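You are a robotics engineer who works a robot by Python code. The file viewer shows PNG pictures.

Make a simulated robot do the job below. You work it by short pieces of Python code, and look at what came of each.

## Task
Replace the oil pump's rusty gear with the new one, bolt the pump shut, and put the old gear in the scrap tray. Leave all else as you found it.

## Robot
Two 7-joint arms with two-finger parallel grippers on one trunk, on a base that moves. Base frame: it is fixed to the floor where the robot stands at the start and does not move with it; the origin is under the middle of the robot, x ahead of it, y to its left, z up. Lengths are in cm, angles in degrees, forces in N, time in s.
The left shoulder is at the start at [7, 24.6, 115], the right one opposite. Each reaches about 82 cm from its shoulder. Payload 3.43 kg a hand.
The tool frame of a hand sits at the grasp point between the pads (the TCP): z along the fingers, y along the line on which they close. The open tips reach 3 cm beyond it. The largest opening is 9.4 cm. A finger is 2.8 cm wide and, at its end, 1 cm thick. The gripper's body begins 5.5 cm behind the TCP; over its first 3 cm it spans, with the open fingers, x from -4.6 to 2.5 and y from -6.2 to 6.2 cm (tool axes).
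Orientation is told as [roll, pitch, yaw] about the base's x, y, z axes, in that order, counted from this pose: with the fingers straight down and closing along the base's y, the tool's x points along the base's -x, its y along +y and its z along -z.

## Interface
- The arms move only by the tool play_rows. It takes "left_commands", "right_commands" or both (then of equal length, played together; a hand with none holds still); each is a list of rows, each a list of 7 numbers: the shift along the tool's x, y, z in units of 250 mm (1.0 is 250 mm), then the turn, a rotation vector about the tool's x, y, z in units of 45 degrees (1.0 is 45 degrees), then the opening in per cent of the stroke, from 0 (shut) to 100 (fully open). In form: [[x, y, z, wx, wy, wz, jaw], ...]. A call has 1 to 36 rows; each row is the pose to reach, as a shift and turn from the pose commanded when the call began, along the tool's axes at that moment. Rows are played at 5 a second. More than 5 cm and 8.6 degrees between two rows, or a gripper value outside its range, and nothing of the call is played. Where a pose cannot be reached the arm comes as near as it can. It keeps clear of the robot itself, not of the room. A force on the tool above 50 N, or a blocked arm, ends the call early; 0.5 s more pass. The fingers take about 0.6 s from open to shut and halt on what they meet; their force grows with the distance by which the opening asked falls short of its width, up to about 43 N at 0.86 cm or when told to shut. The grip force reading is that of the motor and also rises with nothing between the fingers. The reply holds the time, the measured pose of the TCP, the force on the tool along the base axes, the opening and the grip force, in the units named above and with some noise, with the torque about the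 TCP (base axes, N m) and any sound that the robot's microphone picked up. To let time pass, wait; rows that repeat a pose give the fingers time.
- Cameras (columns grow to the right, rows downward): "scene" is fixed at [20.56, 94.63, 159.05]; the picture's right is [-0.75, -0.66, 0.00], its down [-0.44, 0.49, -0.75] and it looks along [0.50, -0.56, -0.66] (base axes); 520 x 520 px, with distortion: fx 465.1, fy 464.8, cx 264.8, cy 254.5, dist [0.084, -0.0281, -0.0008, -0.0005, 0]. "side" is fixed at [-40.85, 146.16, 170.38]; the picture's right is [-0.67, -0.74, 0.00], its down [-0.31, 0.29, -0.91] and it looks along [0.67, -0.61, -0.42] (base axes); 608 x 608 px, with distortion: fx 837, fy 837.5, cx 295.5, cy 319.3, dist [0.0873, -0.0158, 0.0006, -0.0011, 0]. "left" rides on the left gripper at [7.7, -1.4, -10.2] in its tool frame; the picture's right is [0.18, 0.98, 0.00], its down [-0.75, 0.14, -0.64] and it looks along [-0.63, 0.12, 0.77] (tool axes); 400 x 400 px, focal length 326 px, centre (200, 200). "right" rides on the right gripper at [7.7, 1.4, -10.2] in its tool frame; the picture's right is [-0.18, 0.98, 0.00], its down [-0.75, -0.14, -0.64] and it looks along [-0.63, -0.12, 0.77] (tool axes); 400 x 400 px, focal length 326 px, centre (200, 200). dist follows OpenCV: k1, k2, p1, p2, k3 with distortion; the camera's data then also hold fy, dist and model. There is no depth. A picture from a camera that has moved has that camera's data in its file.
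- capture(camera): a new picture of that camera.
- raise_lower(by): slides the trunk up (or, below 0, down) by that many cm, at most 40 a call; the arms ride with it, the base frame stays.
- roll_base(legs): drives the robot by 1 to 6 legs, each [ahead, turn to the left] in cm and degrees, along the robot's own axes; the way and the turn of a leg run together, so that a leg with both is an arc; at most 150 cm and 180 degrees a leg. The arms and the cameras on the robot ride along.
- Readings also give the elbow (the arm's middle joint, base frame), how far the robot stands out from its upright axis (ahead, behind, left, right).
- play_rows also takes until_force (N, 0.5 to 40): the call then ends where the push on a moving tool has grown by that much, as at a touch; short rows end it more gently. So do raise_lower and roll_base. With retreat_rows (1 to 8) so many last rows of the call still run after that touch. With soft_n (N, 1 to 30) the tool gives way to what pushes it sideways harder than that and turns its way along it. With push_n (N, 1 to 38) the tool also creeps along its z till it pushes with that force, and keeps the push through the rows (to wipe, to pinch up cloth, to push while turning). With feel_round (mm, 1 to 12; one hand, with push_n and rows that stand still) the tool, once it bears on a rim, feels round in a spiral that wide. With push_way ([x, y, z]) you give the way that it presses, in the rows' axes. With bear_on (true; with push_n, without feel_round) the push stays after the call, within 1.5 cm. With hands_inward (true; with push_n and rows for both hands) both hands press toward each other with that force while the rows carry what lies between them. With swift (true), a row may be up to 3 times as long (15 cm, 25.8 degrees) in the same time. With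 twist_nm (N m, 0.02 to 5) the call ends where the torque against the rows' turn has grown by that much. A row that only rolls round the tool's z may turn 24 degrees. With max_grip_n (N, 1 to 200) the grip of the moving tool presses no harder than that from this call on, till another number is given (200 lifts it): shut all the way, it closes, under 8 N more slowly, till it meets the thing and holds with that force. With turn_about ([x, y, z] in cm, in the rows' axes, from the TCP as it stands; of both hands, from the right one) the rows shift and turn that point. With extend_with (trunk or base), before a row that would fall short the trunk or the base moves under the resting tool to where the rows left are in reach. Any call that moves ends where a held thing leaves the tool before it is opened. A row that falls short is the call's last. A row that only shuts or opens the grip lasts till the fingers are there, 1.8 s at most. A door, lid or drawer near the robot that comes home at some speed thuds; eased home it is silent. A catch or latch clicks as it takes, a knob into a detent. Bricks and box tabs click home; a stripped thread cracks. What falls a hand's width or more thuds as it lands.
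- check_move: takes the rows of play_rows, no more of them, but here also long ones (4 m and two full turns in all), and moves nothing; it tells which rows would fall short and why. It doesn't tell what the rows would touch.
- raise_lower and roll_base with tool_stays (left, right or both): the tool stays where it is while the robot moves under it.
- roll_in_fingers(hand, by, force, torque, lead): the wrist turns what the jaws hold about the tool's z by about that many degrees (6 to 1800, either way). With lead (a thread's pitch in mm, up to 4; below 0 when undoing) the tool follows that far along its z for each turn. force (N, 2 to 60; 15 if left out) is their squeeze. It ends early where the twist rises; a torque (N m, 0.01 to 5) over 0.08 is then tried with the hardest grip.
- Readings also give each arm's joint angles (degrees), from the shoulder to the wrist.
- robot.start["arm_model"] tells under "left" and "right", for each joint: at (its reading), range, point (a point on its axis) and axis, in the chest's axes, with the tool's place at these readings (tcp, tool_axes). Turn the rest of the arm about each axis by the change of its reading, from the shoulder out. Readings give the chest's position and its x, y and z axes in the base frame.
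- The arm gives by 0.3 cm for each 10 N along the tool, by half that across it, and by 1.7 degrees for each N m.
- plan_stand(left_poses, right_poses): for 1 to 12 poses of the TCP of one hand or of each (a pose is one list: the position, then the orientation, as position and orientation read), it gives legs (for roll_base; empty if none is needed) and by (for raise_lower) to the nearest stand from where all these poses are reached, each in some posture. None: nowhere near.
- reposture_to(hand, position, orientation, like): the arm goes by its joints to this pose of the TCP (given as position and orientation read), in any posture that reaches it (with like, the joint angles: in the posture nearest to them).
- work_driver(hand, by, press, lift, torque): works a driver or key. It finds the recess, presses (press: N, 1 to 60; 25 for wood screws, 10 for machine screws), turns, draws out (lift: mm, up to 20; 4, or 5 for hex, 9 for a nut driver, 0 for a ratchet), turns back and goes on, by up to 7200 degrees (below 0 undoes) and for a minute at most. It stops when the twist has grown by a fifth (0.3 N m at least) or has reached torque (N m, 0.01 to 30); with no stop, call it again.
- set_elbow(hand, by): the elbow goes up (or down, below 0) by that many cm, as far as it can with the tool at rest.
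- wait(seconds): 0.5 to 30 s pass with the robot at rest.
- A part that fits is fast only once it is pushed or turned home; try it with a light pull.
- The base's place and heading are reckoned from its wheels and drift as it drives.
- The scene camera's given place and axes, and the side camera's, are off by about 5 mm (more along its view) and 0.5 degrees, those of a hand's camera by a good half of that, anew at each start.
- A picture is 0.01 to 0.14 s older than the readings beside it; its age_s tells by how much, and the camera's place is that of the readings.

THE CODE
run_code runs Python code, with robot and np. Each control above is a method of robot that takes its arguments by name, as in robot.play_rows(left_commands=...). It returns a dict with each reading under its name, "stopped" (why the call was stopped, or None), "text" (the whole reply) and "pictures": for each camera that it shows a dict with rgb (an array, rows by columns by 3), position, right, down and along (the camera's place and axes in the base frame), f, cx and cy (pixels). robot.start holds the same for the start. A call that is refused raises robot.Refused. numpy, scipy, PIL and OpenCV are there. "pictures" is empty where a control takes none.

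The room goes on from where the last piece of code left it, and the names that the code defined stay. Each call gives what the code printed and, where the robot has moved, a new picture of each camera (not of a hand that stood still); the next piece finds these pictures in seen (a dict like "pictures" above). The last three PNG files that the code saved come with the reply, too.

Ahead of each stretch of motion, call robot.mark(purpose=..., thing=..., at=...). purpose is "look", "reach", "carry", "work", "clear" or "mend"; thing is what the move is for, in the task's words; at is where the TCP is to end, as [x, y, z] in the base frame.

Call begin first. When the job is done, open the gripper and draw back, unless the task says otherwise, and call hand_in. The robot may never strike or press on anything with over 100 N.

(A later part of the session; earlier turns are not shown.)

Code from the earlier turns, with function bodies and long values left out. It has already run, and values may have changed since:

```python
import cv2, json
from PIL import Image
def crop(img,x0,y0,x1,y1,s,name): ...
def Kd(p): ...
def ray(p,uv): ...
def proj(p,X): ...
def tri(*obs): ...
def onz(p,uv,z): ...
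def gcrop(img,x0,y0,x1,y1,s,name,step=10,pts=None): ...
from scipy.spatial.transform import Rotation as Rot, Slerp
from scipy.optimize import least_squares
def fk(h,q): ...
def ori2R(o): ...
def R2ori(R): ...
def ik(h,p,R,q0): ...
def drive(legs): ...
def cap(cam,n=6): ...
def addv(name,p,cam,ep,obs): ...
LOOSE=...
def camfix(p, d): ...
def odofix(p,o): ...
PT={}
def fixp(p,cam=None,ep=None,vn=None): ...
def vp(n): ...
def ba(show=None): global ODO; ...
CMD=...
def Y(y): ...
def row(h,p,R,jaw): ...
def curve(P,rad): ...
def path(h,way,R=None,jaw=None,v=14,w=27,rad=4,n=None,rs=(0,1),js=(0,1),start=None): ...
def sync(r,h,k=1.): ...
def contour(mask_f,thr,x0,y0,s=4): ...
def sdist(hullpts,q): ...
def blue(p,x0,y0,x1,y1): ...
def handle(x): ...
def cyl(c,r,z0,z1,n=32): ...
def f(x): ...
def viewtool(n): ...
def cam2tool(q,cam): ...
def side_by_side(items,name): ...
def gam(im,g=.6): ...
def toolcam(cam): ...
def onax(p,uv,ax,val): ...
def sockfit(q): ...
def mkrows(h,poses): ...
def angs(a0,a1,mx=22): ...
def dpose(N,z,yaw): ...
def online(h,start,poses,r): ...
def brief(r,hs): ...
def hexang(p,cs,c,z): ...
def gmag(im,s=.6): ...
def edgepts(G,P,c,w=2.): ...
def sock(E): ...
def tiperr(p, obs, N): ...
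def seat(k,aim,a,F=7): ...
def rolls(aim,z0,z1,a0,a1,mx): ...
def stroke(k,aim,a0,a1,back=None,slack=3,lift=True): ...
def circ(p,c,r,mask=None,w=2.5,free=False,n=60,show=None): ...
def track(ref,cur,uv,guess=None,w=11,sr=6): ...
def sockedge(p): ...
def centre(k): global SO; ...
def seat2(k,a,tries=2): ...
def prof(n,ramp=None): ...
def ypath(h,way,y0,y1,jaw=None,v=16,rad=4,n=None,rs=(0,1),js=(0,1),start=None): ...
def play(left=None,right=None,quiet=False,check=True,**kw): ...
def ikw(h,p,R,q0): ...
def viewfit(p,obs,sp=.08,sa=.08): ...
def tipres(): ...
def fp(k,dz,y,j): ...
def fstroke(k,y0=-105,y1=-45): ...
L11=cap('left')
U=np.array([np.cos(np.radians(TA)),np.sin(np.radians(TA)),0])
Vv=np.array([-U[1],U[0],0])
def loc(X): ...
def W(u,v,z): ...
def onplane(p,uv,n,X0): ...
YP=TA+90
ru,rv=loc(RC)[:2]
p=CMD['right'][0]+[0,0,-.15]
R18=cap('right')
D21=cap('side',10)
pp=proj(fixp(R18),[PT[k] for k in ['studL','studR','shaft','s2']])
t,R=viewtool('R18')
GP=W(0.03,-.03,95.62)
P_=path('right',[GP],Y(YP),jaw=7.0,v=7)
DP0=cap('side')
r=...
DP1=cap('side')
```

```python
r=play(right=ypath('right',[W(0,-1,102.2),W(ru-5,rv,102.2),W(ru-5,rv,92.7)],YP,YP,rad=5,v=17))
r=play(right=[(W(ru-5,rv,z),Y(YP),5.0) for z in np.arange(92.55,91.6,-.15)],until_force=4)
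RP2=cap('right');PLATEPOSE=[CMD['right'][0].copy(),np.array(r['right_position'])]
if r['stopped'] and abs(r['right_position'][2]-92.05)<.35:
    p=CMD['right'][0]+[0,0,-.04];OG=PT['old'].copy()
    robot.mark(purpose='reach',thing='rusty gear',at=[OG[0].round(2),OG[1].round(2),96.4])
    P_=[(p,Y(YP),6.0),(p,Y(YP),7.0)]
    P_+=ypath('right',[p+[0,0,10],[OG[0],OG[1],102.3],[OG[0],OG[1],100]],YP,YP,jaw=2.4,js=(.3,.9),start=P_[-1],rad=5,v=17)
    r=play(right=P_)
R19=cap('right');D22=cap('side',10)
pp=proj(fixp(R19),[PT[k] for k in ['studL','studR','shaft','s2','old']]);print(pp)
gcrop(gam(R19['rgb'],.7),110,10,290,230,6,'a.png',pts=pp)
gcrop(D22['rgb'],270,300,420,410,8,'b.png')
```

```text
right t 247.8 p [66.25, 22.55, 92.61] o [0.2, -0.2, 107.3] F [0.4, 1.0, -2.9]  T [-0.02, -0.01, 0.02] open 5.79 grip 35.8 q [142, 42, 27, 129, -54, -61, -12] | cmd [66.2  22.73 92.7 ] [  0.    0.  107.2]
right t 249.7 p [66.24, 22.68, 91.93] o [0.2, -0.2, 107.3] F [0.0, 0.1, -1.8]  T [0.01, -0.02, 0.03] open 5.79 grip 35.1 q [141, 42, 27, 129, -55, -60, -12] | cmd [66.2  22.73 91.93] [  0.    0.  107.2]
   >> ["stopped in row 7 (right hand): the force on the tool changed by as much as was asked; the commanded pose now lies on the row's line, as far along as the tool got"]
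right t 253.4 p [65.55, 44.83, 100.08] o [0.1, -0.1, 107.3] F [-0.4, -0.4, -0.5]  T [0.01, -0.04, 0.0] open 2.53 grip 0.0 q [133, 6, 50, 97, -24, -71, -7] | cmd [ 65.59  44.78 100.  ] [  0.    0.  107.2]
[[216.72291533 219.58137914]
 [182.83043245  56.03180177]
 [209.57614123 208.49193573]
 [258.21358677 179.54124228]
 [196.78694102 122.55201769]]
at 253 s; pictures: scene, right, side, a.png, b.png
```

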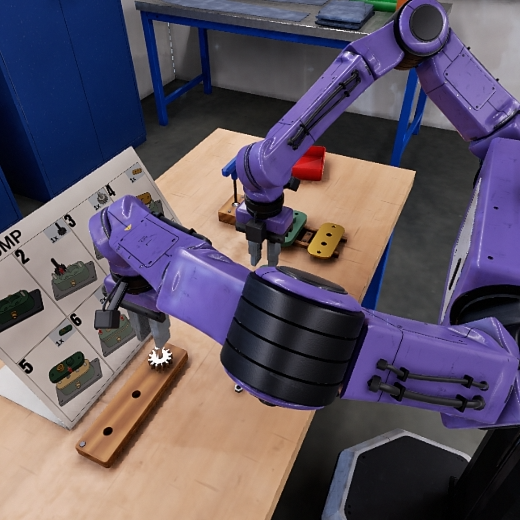

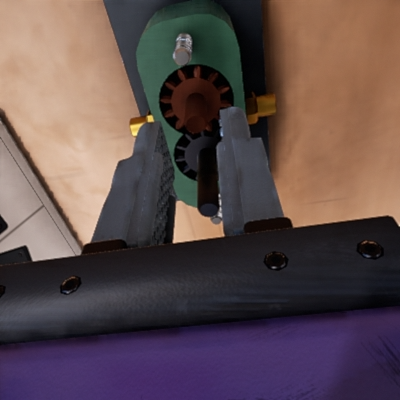

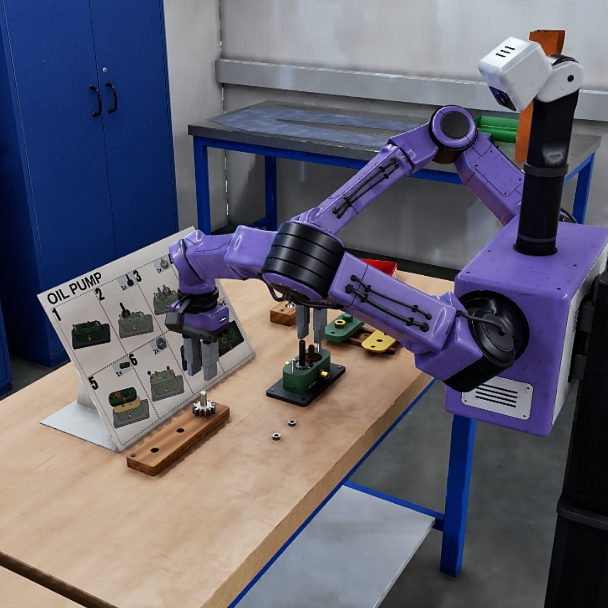

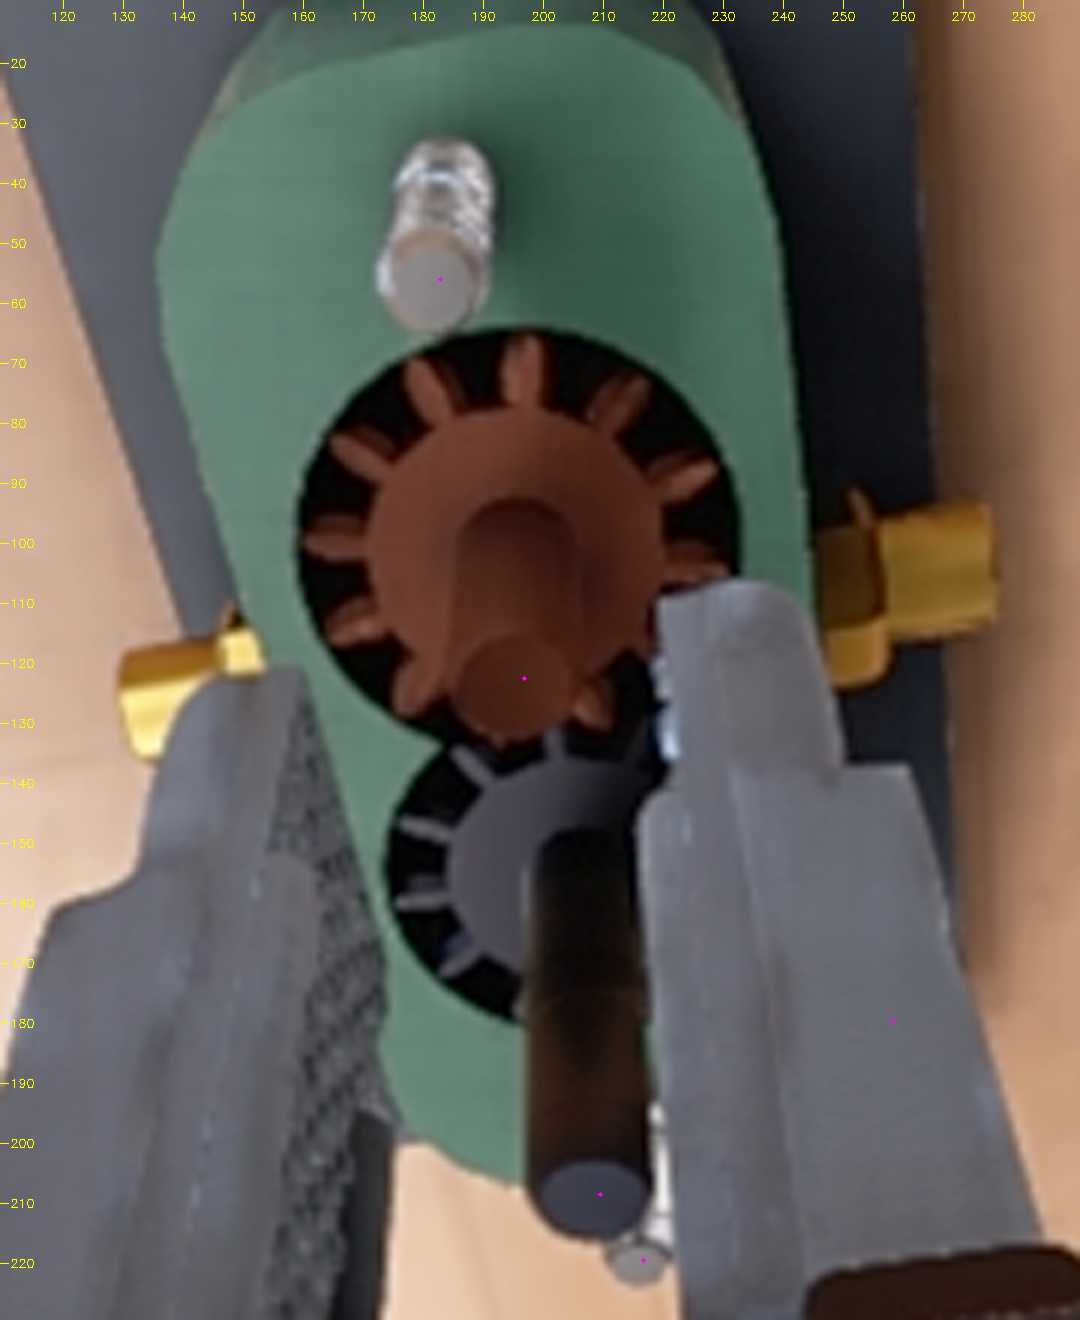

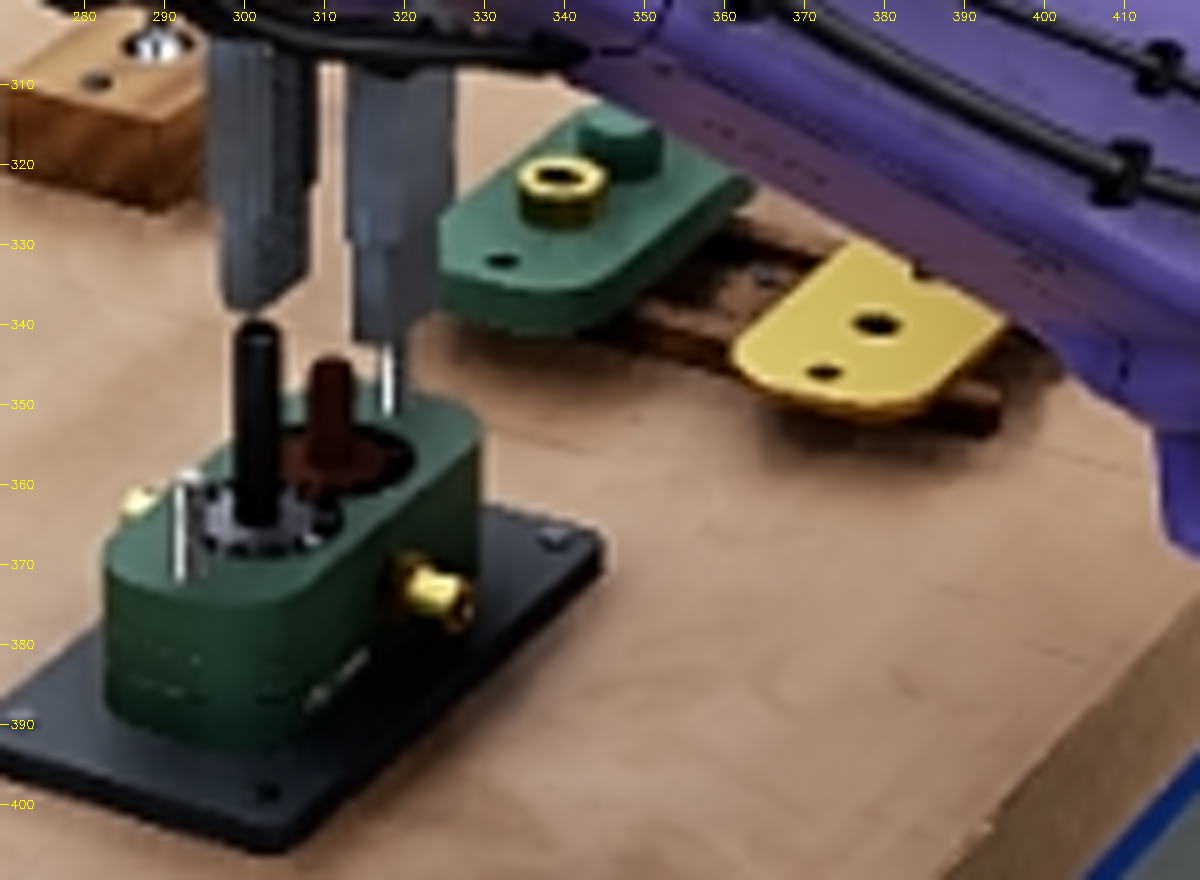

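```python
addv('R19',R19,'right',1,{'studL':(215.8,220),'studR':(181.5,57),'shaft':(208.5,209.5),'old':(195.2,124.3)})
ba(['studL','studR','shaft','old','tA','tB','tC','tD'])
def teeth(p,tips,z,c=None):
    X=np.array([onz(p,q,z) for q in tips])
    if c is None:
        s=least_squares(lambda x:np.linalg.norm(X[:,:2]-x[:2],axis=1)-x[2],[*X.mean(0)[:2],2]);c=s.x[:2]
    d=X[:,:2]-c[:2];a=np.arctan2(d[:,1],d[:,0]);m=np.degrees(np.angle(np.mean(np.exp(12j*a))))/12%30
    print('centre',np.round(c,2),'r',np.linalg.norm(d,axis=1).round(2),(np.degrees(a)%30).round(0),'phase',m.round(1));return m
teeth(vp('R19'),[(197.2,65.2),(178.5,69.3),(164.6,82),(160,99.8),(164.5,116),(176.2,128.5),(216.5,72.5),(229,86.8)],92.85)
teeth(vp('R19'),[(201.8,130.8),(185.5,134.8),(175.8,146.3),(175.3,159.8),(183.5,171.8)],92.85,PT['shaft'])
X=np.array([onz(vp('R19'),q,92.95) for q in [(197,63.9),(158.4,100),(233.2,98),(170,125.5),(169,74.8),(223,74.3)]]);print(least_squares(lambda x:np.linalg.norm(X[:,:2]-x[:2],axis=1)-x[2],[65,45,2]).x)
t,R=viewtool('R19');print('tool',loc(t),R2ori(R),loc(PT['old']))
GO=np.r_[CMD['right'][0][:2]+.7*(PT['old']-t)[:2],96.65]
r=play(right=path('right',[GO],Y(YP),v=7)+[(GO,Y(YP),2.4),(GO,Y(YP),.3),(GO,Y(YP),.3),(GO,Y(YP),.3)])
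RG0=cap('right')
if abs(r['right_opening']-.95)<.25:
    robot.mark(purpose='carry',thing='rusty gear to the scrap tray',at=[92,4,93])
    r=play(right=[(GO+[0,0,z],Y(YP),.3) for z in [.15,.4,.8,1.25,1.7,2.15,2.6,3.05,3.5,3.95,4.4,4.85,5.3,5.75,6.2,6.5]],until_force=10)
RG1=cap('right');DG1=cap('side',10)
side_by_side([(gam(RG1['rgb'],.7),120,20,280,200,4),(DG1['rgb'],270,305,345,390,10)],'a.png')
```

```text
cost 43.0 odo [-0.11  0.35  0.59]
scene [ 0.23  0.23  0.96 -0.01 -0.27 -0.21] [0.28 0.23 0.19 0.13 0.17 0.19]
side [-0.05  0.24  0.41  0.02  0.21  0.14] [0.41 0.33 0.39 0.11 0.15 0.18]
left [-0.05 -0.32  0.29 -0.18  0.44 -0.18] [0.04 0.04 0.05 0.13 0.12 0.13]
right [ 0.18  0.15 -0.21 -0.41  0.19 -0.06] [0.03 0.03 0.04 0.08 0.07 0.07]
shaft [64.53 48.2  98.06] [0.02 0.02 0.04]
tA [97.33 11.08 92.24] [1.58 1.6  1.09]
tB [84.47  0.82 91.76] [1.23 1.54 0.97]
tC [91.16 -9.28 91.58] [1.47 1.86 1.08]
tD [104.62   0.45  91.92] [1.95 2.03 1.26]
studR [66.57 41.71 95.27] [0.02 0.04 0.11]
studL [63.56 51.35 95.51] [0.02 0.03 0.05]
old [65.6  44.8  95.47] [0.02 0.04 0.08]
centre [65.6  44.79] r [2.04 2.04 2.04 2.02 2.02 2.04 2.   2.04] [4. 3. 3. 3. 2. 1. 3. 2.] phase 2.5
centre [64.53 48.2  98.06] r [1.73 1.94 2.03 2.05 2.02] [17. 19. 19. 18. 18.] phase 18.2
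[65.58801285 44.7603077   2.11621064]
tool [ 1.0000e-02 -1.7100e+00  1.0012e+02] [2.73086535e-03 7.49845114e-03 1.07266028e+02] [ 0.   -1.77 95.47]
right t 255.4 p [65.58, 44.62, 96.77] o [0.1, -0.1, 107.3] F [-0.6, -1.2, -0.1] [-0.29, -0.01, -0.11] T [0.0, 0.0, -0.01] open 1.1 grip 34.4 q [131, 5, 47, 97, -27, -66, -8] | cmd [65.6  44.74 96.65] [  0.    0.  107.2]
right t 259.1 p [65.51, 44.73, 103.31] o [0.1, -0.1, 107.3] F [0.8, 0.3, -1.8]  T [0.01, 0.01, 0.01] open 1.1 grip 33.9 q [136, 7, 51, 96, -20, -76, -7] | cmd [ 65.6   44.74 103.15] [  0.    0.  107.2]
at 259 s; pictures: scene, right, side, a.png
```

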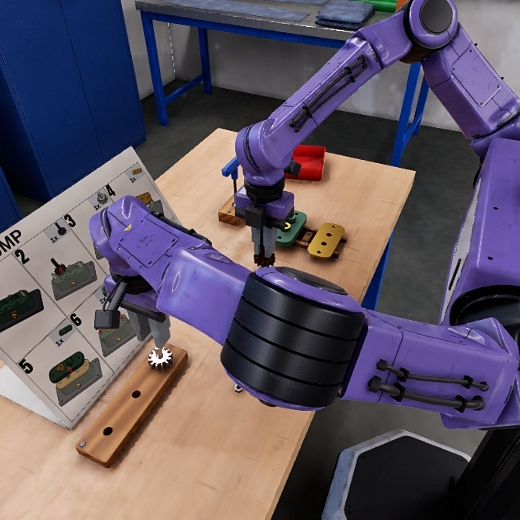

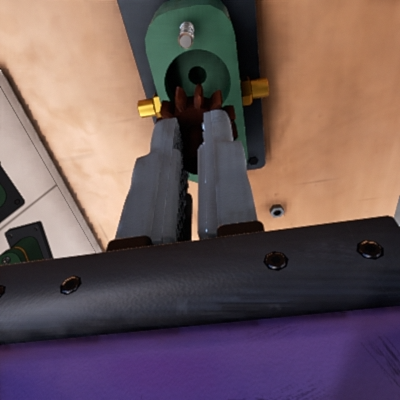

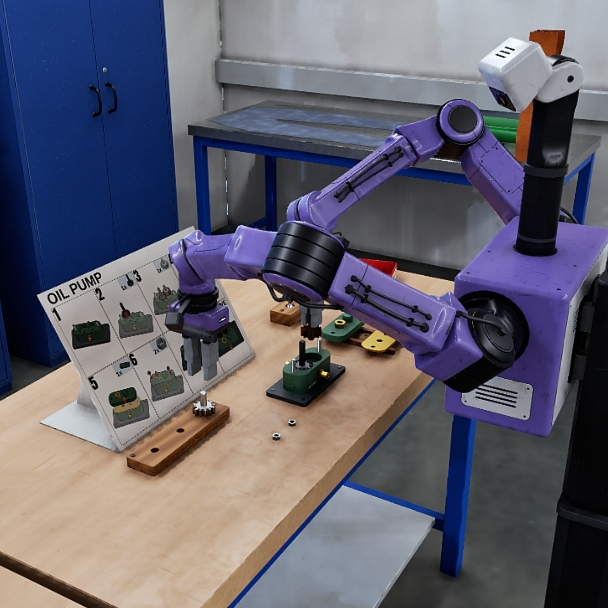

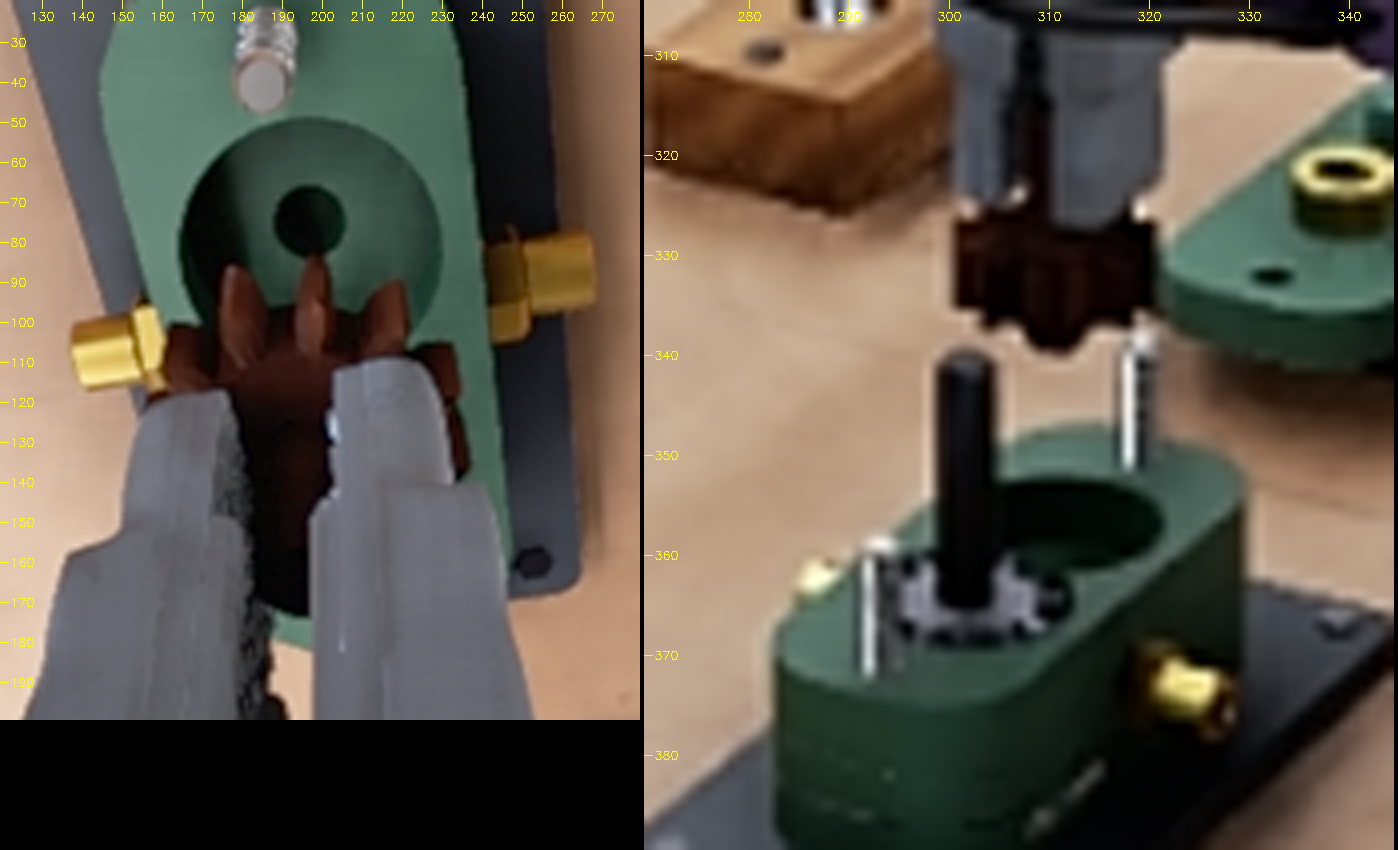

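```python
phN=teeth(vp('L11'),[(211.2,85),(227.5,87.8),(239.5,98.3),(243.8,112.5),(239.3,126.8),(228.3,137),(199.8,138.3),(189,128.5),(183.7,115),(186,100.8),(196.5,89.8)],91.45)
YG=-73+((phN-1.7+15)%30-15);print(YG)
def tilt(yaw,a):return Y(yaw)@Rot.from_euler('y',a,degrees=True).as_matrix()
RTI=tilt(YP,35);print(RTI[:,2],Vv)
GN=PT['gtop'].copy()
PR=path('right',[[78,23,103.5],[92.3,4.2,101.5],[92.3,4.2,94.6]],RTI,v=14,rad=5,rs=(.2,.85))
PL=path('left',[[GN[0],GN[1],98.6]],Y(YG),jaw=2.4,n=len(PR))
r=play(left=PL,right=PR)
RT1=cap('right');L12=cap('left');ST1=cap('scene')
gcrop(ST1['rgb'],215,80,345,200,7,'a.png')
gcrop(L12['rgb'],140,60,260,180,8,'b.png',pts=proj(fixp(L12),[PT['gtop'],[GN[0],GN[1],91.45]]))
```

```text
centre [67.15 70.15] r [1.96 1.96 1.96 1.98 1.98 1.98 1.99 1.93 1.96 2.01 1.99] [ 4.  3.  2.  2.  1.  1.  1. 30. 29.  0.  2.] phase 1.3
-73.3553033003995
[ 0.16993763 -0.547824   -0.81915204] [-0.29627722  0.95510199  0.        ]
left t 263.4 p [67.05, 70.06, 98.38] o [-0.2, 0.1, -73.6] F [0.0, 0.0, -0.4]  T [0.0, 0.02, 0.01] open 2.43 grip 0.0 q [130, 33, 37, 90, -32, -78, -37] | cmd [67.08 70.15 98.6 ] [  0.    0.  -73.4]
right t 263.4 p [92.3, 4.14, 94.56] o [0.2, 34.6, 107.2] F [-0.2, -0.4, -1.9]  T [0.03, -0.01, 0.01] open 1.1 grip 34.3 q [124, 35, 21, 78, -57, -84, -36] | cmd [92.3  4.2 94.6] [  0.   35.  107.2]
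at 263 s; pictures: scene, right, left, side, a.png, b.png
```

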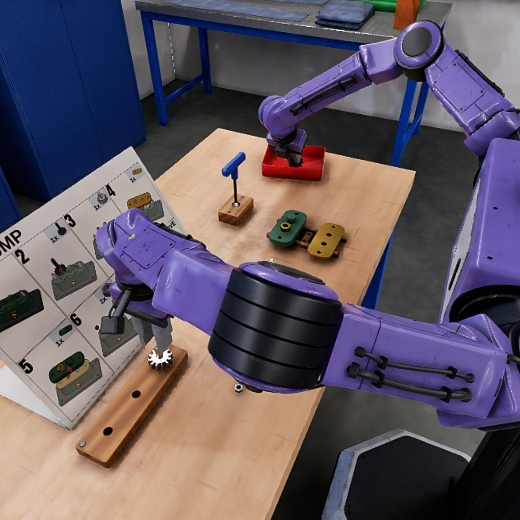

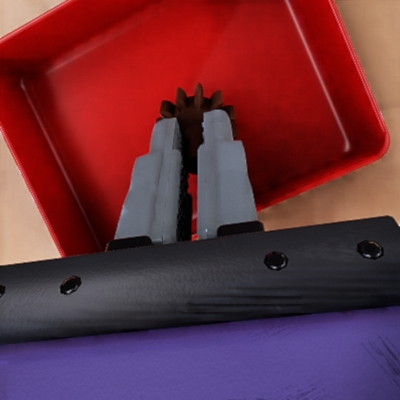

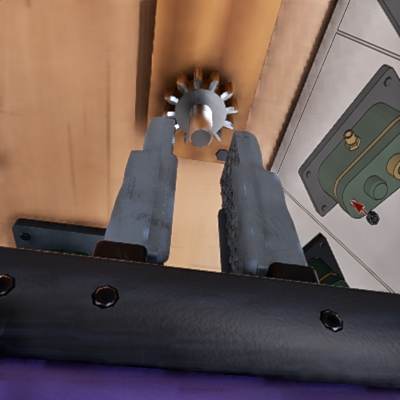

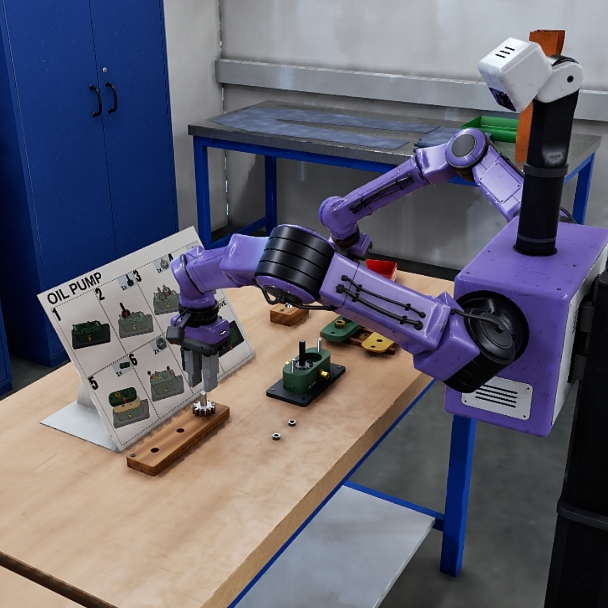

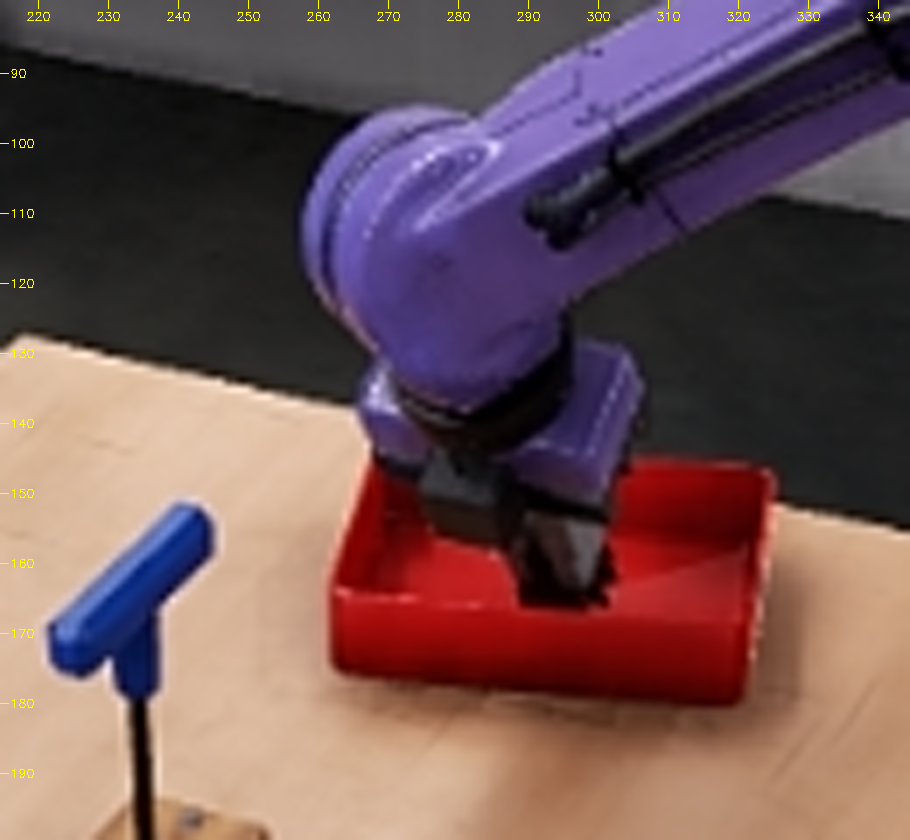

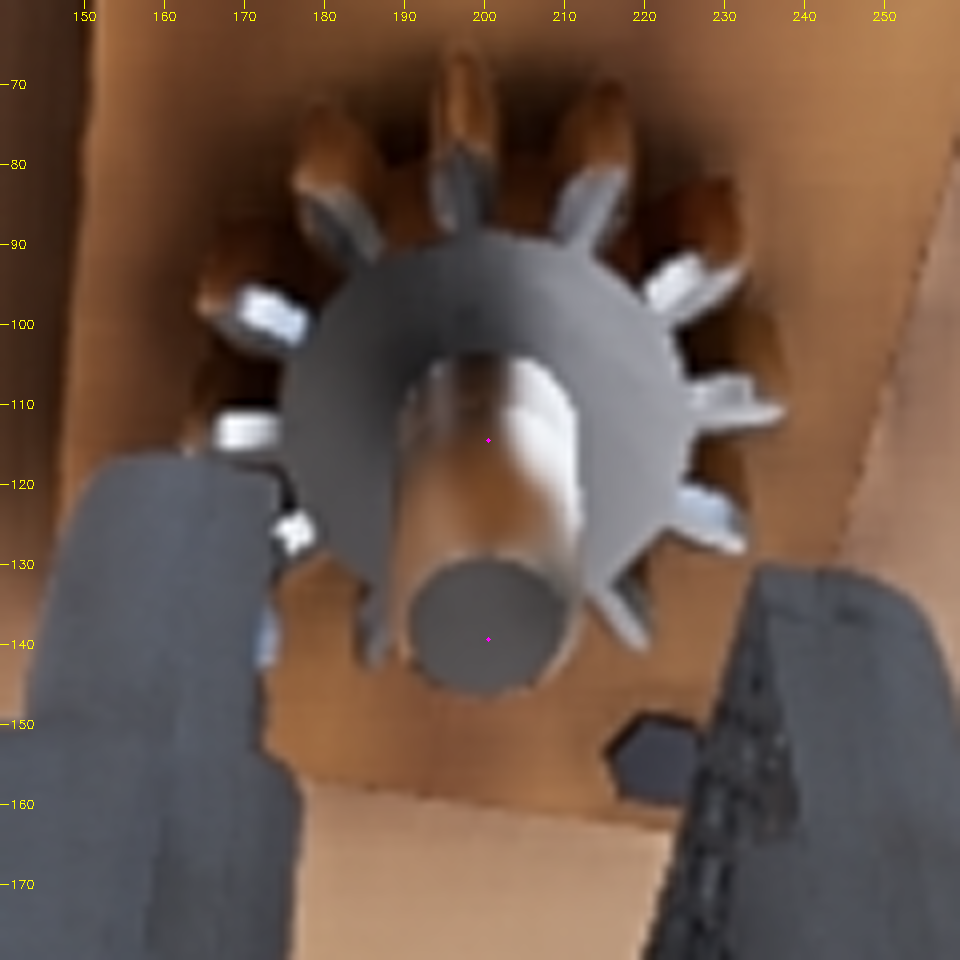

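```python
r=play(right=[(np.array([92.3,4.2,z]),RTI,.3) for z in np.arange(94.4,92.9,-.2)],until_force=2.5)
if r['stopped']:
    p=CMD['right'][0].copy()
    robot.mark(purpose='clear',thing='rusty gear in the scrap tray',at=[68,21,110])
    P_=[(p,RTI,1.6),(p,RTI,2.8),(p,RTI,2.8)]
    P_+=path('right',[p-RTI[:,2]*4.5],RTI,start=P_[-1],n=4)
    r=play(right=P_);RT2=cap('right')
    r=play(right=path('right',[[88,7,105],[68,21,110]],Y(YP),jaw=7,v=15,rs=(0,.6)))
    Image.fromarray(cv2.resize(RT2['rgb'],None,fx=2,fy=2,interpolation=cv2.INTER_CUBIC)).save('a.png')
addv('L12',L12,'left',1,{'gtop':(200.3,138),'rs2':(221.6,154.5)})
addv('L11',L11,'left',1,{'rs2':(229,150.5)})
ba(['gtop','rs2'])
t,R=viewtool('L12');print(t.round(2),R2ori(R).round(2),'gtop in tool',(R.T@(PT['gtop']-t)).round(2))
X=np.array([onz(vp('L12'),q,91.45) for q in [(199.5,88),(174.2,112),(226,112),(181,95),(220,96.5),(180,129),(220,129)]]);print(least_squares(lambda x:np.linalg.norm(X[:,:2]-x[:2],axis=1)-x[2],[67,70,1.4]).x)
teeth(vp('L12'),[(197.3,78.5),(216.3,80.5),(232,92.8),(237.8,111),(232.7,128.3),(220.3,140.5),(185.5,143),(165,98),(177.5,83)],91.4)
```

```text
right t 264.9 p [92.27, 4.07, 93.98] o [0.4, 34.6, 107.4] F [0.8, 0.0, -0.8]  T [0.05, 0.04, 0.01] open 1.1 grip 35.0 q [124, 34, 21, 77, -57, -83, -36] | cmd [92.3   4.2  93.98] [  0.   35.  107.2]
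   >> ["stopped in row 5 (right hand): the force on the tool changed by as much as was asked; the commanded pose now lies on the row's line, as far along as the tool got"]
right t 267.2 p [91.55, 6.66, 97.67] o [0.1, 34.9, 107.2] F [0.0, 0.3, -0.4]  T [0.03, -0.04, 0.01] open 2.82 grip 0.0 q [128, 32, 21, 80, -52, -88, -34] | cmd [91.54  6.67 97.67] [  0.   35.  107.2]
right t 269.8 p [67.98, 20.9, 110.07] o [0.0, -0.3, 107.4] F [-0.6, 0.7, 0.3]  T [0.01, 0.02, -0.01] open 6.96 grip 0.1 q [157, 54, 41, 122, -25, -100, -8] | cmd [ 68.  21. 110.] [  0.    0.  107.2]
cost 47.1 odo [-0.11  0.33  0.59]
scene [ 0.21  0.23  0.92 -0.02 -0.26 -0.23] [0.28 0.23 0.18 0.13 0.17 0.19]
side [-0.05  0.24  0.34  0.02  0.21  0.13] [0.41 0.33 0.38 0.11 0.15 0.18]
left [-0.05 -0.31  0.29 -0.16  0.46 -0.18] [0.04 0.04 0.05 0.12 0.12 0.12]
right [ 0.18  0.15 -0.21 -0.4   0.2  -0.07] [0.03 0.03 0.04 0.08 0.07 0.07]
gtop [67.08 70.16 94.12] [0.03 0.03 0.06]
rs2 [69.93 67.69 90.1 ] [0.04 0.04 0.07]
[67.04 70.07 98.26] [-1.100e-01  6.000e-02 -7.353e+01] gtop in tool [0.08 0.07 4.14]
[67.08544071 70.12181586  1.43225924]
centre [67.11 70.1 ] r [1.94 2.01 2.04 2.05 2.03 2.01 1.99 2.07 2.06] [2. 3. 3. 2. 2. 3. 2. 1. 2.] phase 2.4
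at 270 s; pictures: scene, right, side, a.png
```

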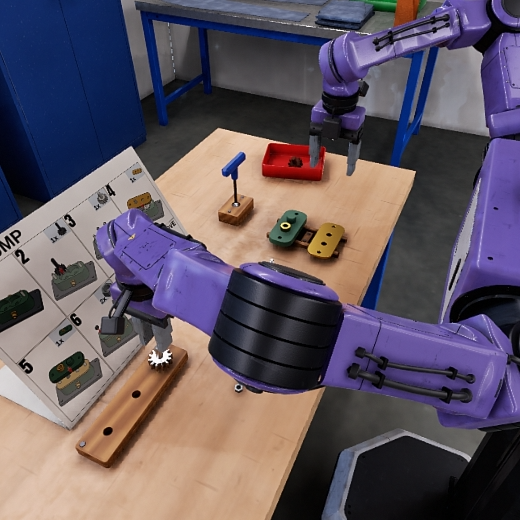

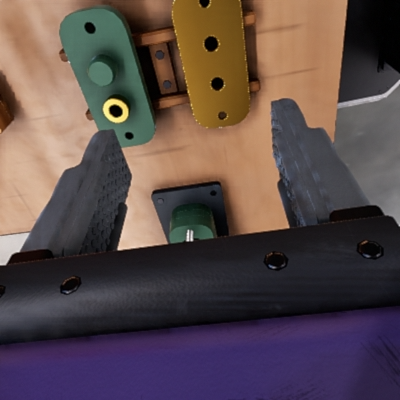

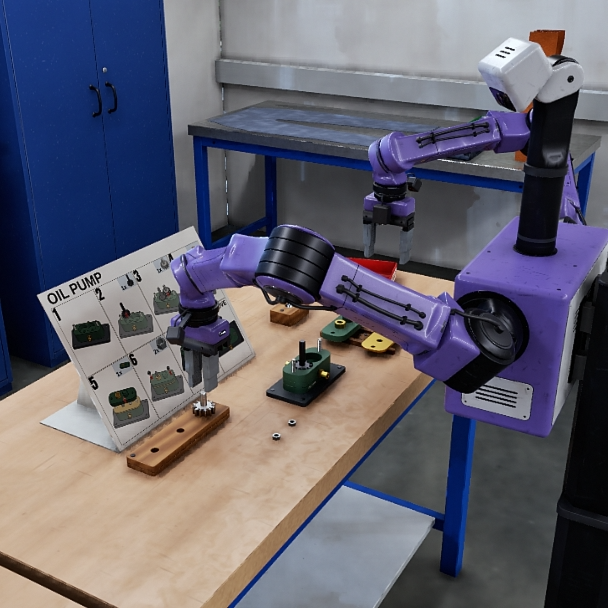

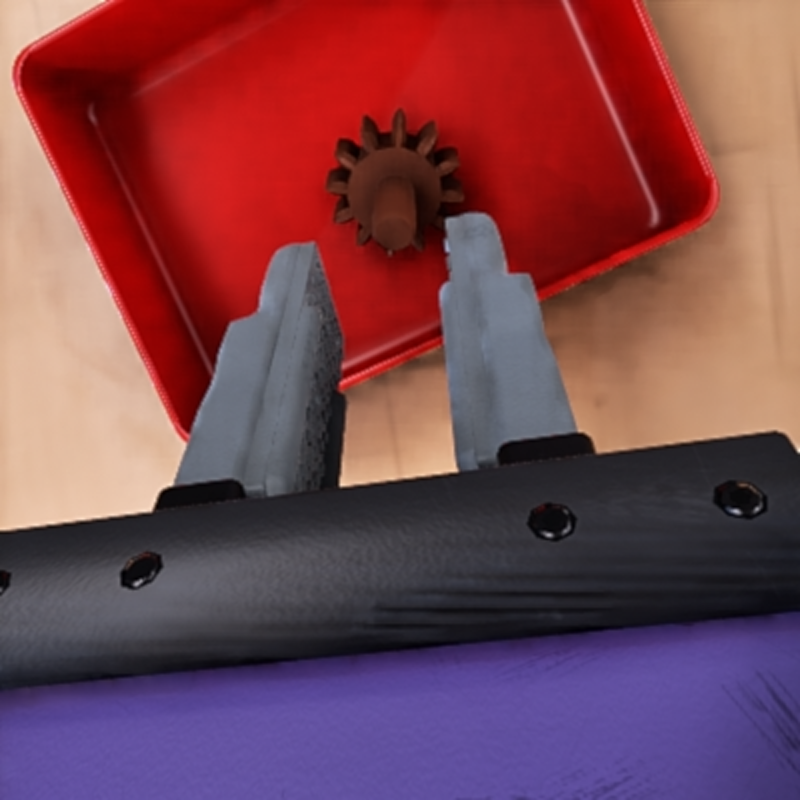

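```python
CMD['left'][0]=np.array([67.05,70.08,98.32])
GG=np.array([67.08,70.15,95.0])
robot.mark(purpose='reach',thing='new gear',at=GG.tolist())
r=play(left=path('left',[GG],Y(YG),v=7)+[(GG,Y(YG),2.4),(GG,Y(YG),0),(GG,Y(YG),0),(GG,Y(YG),0)])
LG0=cap('left');rG0=r
if abs(r['left_opening']-1)<.25:
    PK=W(0,-1.79,0)
    robot.mark(purpose='carry',thing='new gear into the pump',at=[PK[0].round(2),PK[1].round(2),96.4])
    r=play(left=ypath('left',[GG+[0,0,7.8],W(4.5,0,103),W(0,-1.79,103),W(0,-1.79,100)],YG,YG,rad=3,v=12))
LG1=cap('left');DG2=cap('side',10)
pp=proj(fixp(LG1),[PT[k] for k in ['studL','studR','shaft','s3','s4']]);print(pp)
side_by_side([(gam(LG0['rgb'],.8),140,60,260,200,6),(gam(LG1['rgb'],.8),120,0,280,200,6,pp)],'a.png')
gcrop(DG2['rgb'],280,320,335,380,16,'b.png',step=5)
```

```text
left t 271.8 p [66.97, 70.16, 95.08] o [-0.3, 0.2, -73.6] F [0.4, 1.4, -0.4] [-0.15, 0.19, 0.0] T [0.03, 0.03, 0.0] open 1.1 grip 43.0 q [126, 32, 36, 90, -35, -74, -38] | cmd [67.08 70.15 95.  ] [  0.    0.  -73.4]
left t 276.2 p [65.46, 44.77, 100.08] o [-0.3, 0.2, -73.6] F [0.7, -0.1, -2.5]  T [-0.05, 0.02, 0.01] open 1.1 grip 43.1 q [134, 6, 49, 97, -23, -71, -13] | cmd [ 65.6   44.78 100.  ] [  0.    0.  -73.4]
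[[239.13038893 -31.14263485]
 [193.44613419 185.17969375]
 [222.39711505  85.21749216]
 [144.62372123 152.57096273]
 [233.36200653 165.39479816]]
at 276 s; pictures: scene, left, side, a.png, b.png
```

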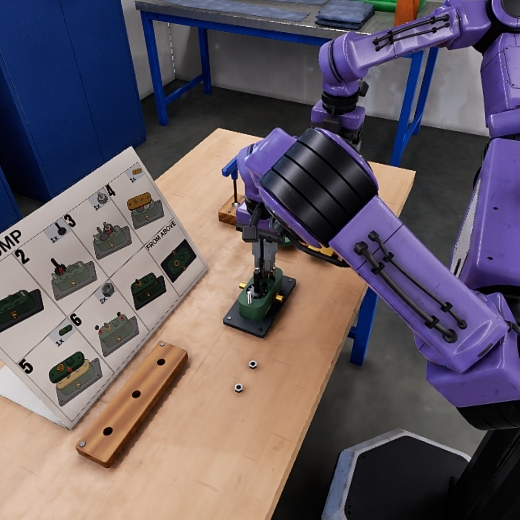

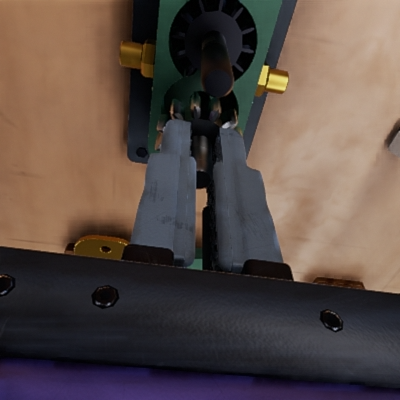

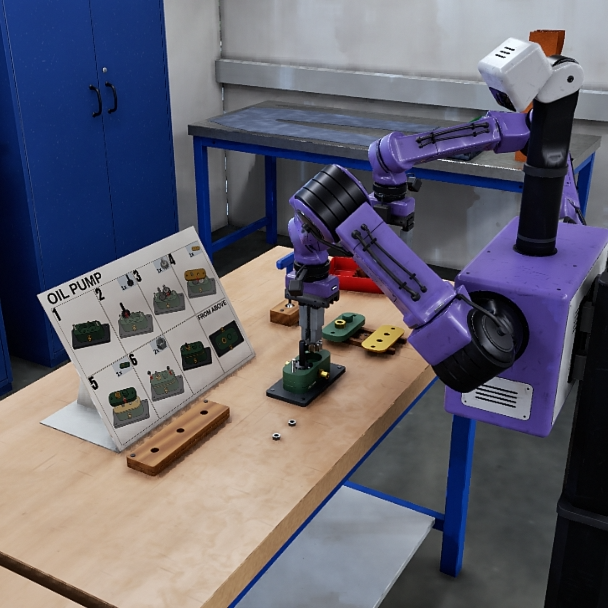

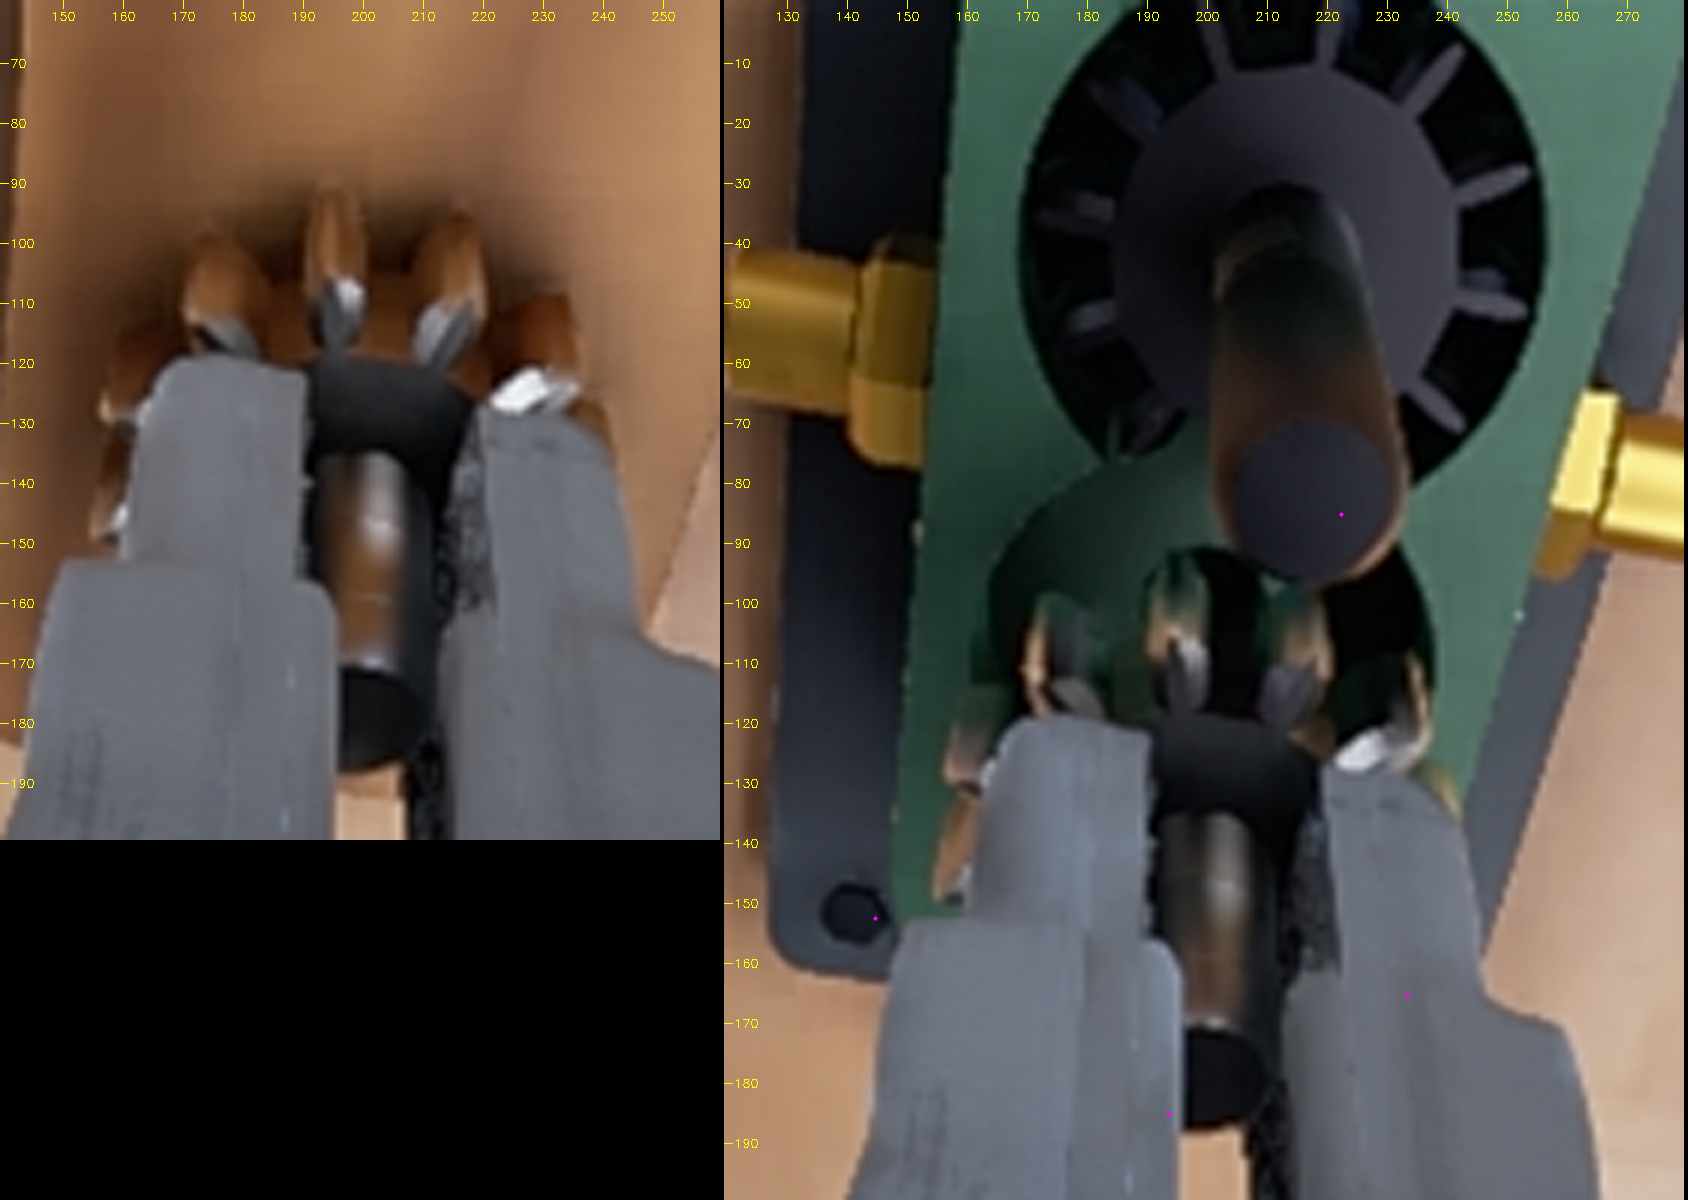

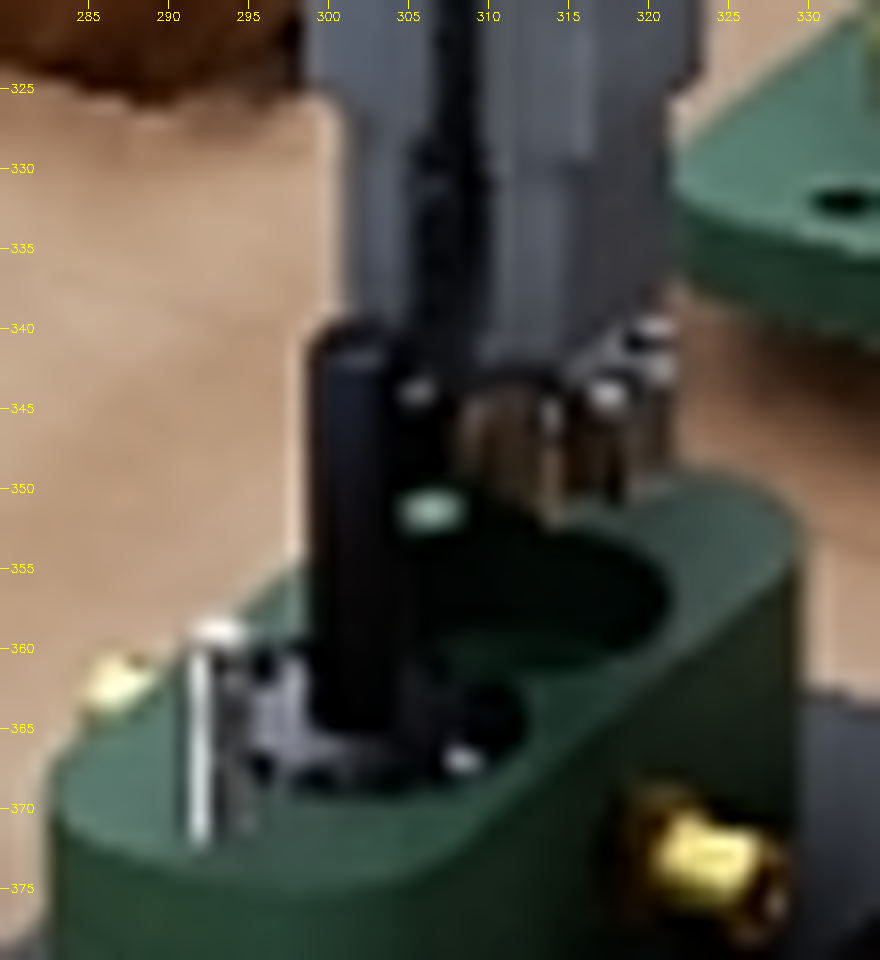

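```python
def circres(q,ptsuv,c,r):
    X=np.array([onz(q,u,c[2]) for u in ptsuv]);return np.linalg.norm(X[:,:2]-c[:2],axis=1)-r
def viewfit2(p,obs,circs,sp=.1,sa=.08,sig={}):
    ks_=list(obs)
    def f(d):
        q=fixp(p,vn=d)
        return np.r_[d/np.array([sp,sp,sp,sa,sa,sa]),((proj(q,[PT[k] for k in ks_])-np.array([obs[k] for k in ks_]))/np.array([[sig.get(k,.4)] for k in ks_])).ravel(),np.concatenate([circres(q,*c)/.03 for c in circs]+[[]])]
    s=least_squares(f,np.zeros(6));d=s.x;print(' fit',s.fun.round(1));return (*cam2tool(camfix(p,d),p['cam']),fixp(p,vn=d))
t,R,q=viewfit2(LG1,{'shaft':(218,82.5),'s3':(141.2,151.8)},[([(168.5,41),(256.6,41),(179.5,10),(246,8.5),(179,70.5),(243,75)],W(0,1.79,92.95),2.12)],sig={'shaft':1})
print('tool',loc(t),R2ori(R).round(2))
tl=toolcam('left')
print('top',onax(tl,(198.7,179.5),2,.93).round(3))
Xh=np.array([onax(tl,u,2,3.55) for u in [(199,118.8),(210,120.6),(218,125.5)]]);Xt=np.array([onax(tl,u,2,3.6) for u in [(194.6,106),(218,109.5),(236,123.5),(171.5,112),(156.5,129),(155,148.5)]])
s=least_squares(lambda x:np.r_[np.linalg.norm(Xh[:,:2]-x,axis=1)-1.43,np.linalg.norm(Xt[:,:2]-x,axis=1)-2.03],[0,0]);gc=s.x;print('face centre',gc.round(3),s.fun.round(2))
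d=(Xt-np.r_[gc,3.6])@R.T;print('phase new',(np.degrees(np.arctan2(d[:,1],d[:,0]))%30).round(0))
teeth(q,[(242.5,6.5),(254,28),(253.3,52),(243,71.5),(177,54),(172,35.5),(181,13.5)],92.85,W(0,1.79,0))
gw=t+R@np.r_[gc,4.9];print('gear centre',loc(gw),proj(fixp(DG2),gw))
```

```text
fit [ 1.8  0.6  0.2  0.1  1.   0.1 -0.9  0.9  1.2 -0.   0.3 -0.8 -0.1 -0.8
 -1.1  1. ]
tool [-6.00e-02 -1.77e+00  1.00e+02] [-3.000e-02 -1.000e-02 -7.356e+01]
top [-0.052  0.017  0.93 ]
face centre [-0.083 -0.027] [-0.02  0.01 -0.01 -0.04  0.    0.05  0.02  0.03 -0.01]
phase new [1. 1. 1. 1. 2. 1.]
centre [64.54 48.2   0.  ] r [2.04 2.04 2.04 2.06 1.81 1.99 1.97] [18. 17. 17. 17. 13. 17. 17.] phase 16.5
gear centre [-9.00e-02 -1.85e+00  9.51e+01] [[311.48817744 346.72390982]]
at 276 s; pictures: none, as the robot has not moved
```

```python
pg=CMD['left'][0]+.09*U+.07*Vv;YG2=YG+.8
r=play(left=[(np.r_[pg[:2],z],Y(YG2),0) for z in [99.7,99.3,98.9,98.5,98.2,98,97.8,97.6,97.4,97.2,97,96.8,96.6,96.45,96.3,96.15,96.0]],until_force=6)
LG2=cap('left');DG3=cap('side',10)
side_by_side([(gam(LG2['rgb'],.7),130,20,280,200,5),(DG3['rgb'],280,320,335,380,14)],'a.png')
```

```text
left t 280.2 p [65.65, 44.81, 96.47] o [-0.3, 0.1, -72.6] F [-0.3, -2.5, 0.0]  T [-0.08, 0.02, 0.01] open 1.1 grip 43.0 q [131, 4, 46, 97, -26, -65, -13] | cmd [65.67 44.88 96.47] [  0.    0.  -72.6]
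   >> ["stopped in row 17 (left hand): the force on the tool changed by as much as was asked; the commanded pose now lies on the row's line, as far along as the tool got"]
at 280 s; pictures: scene, left, side, a.png
```

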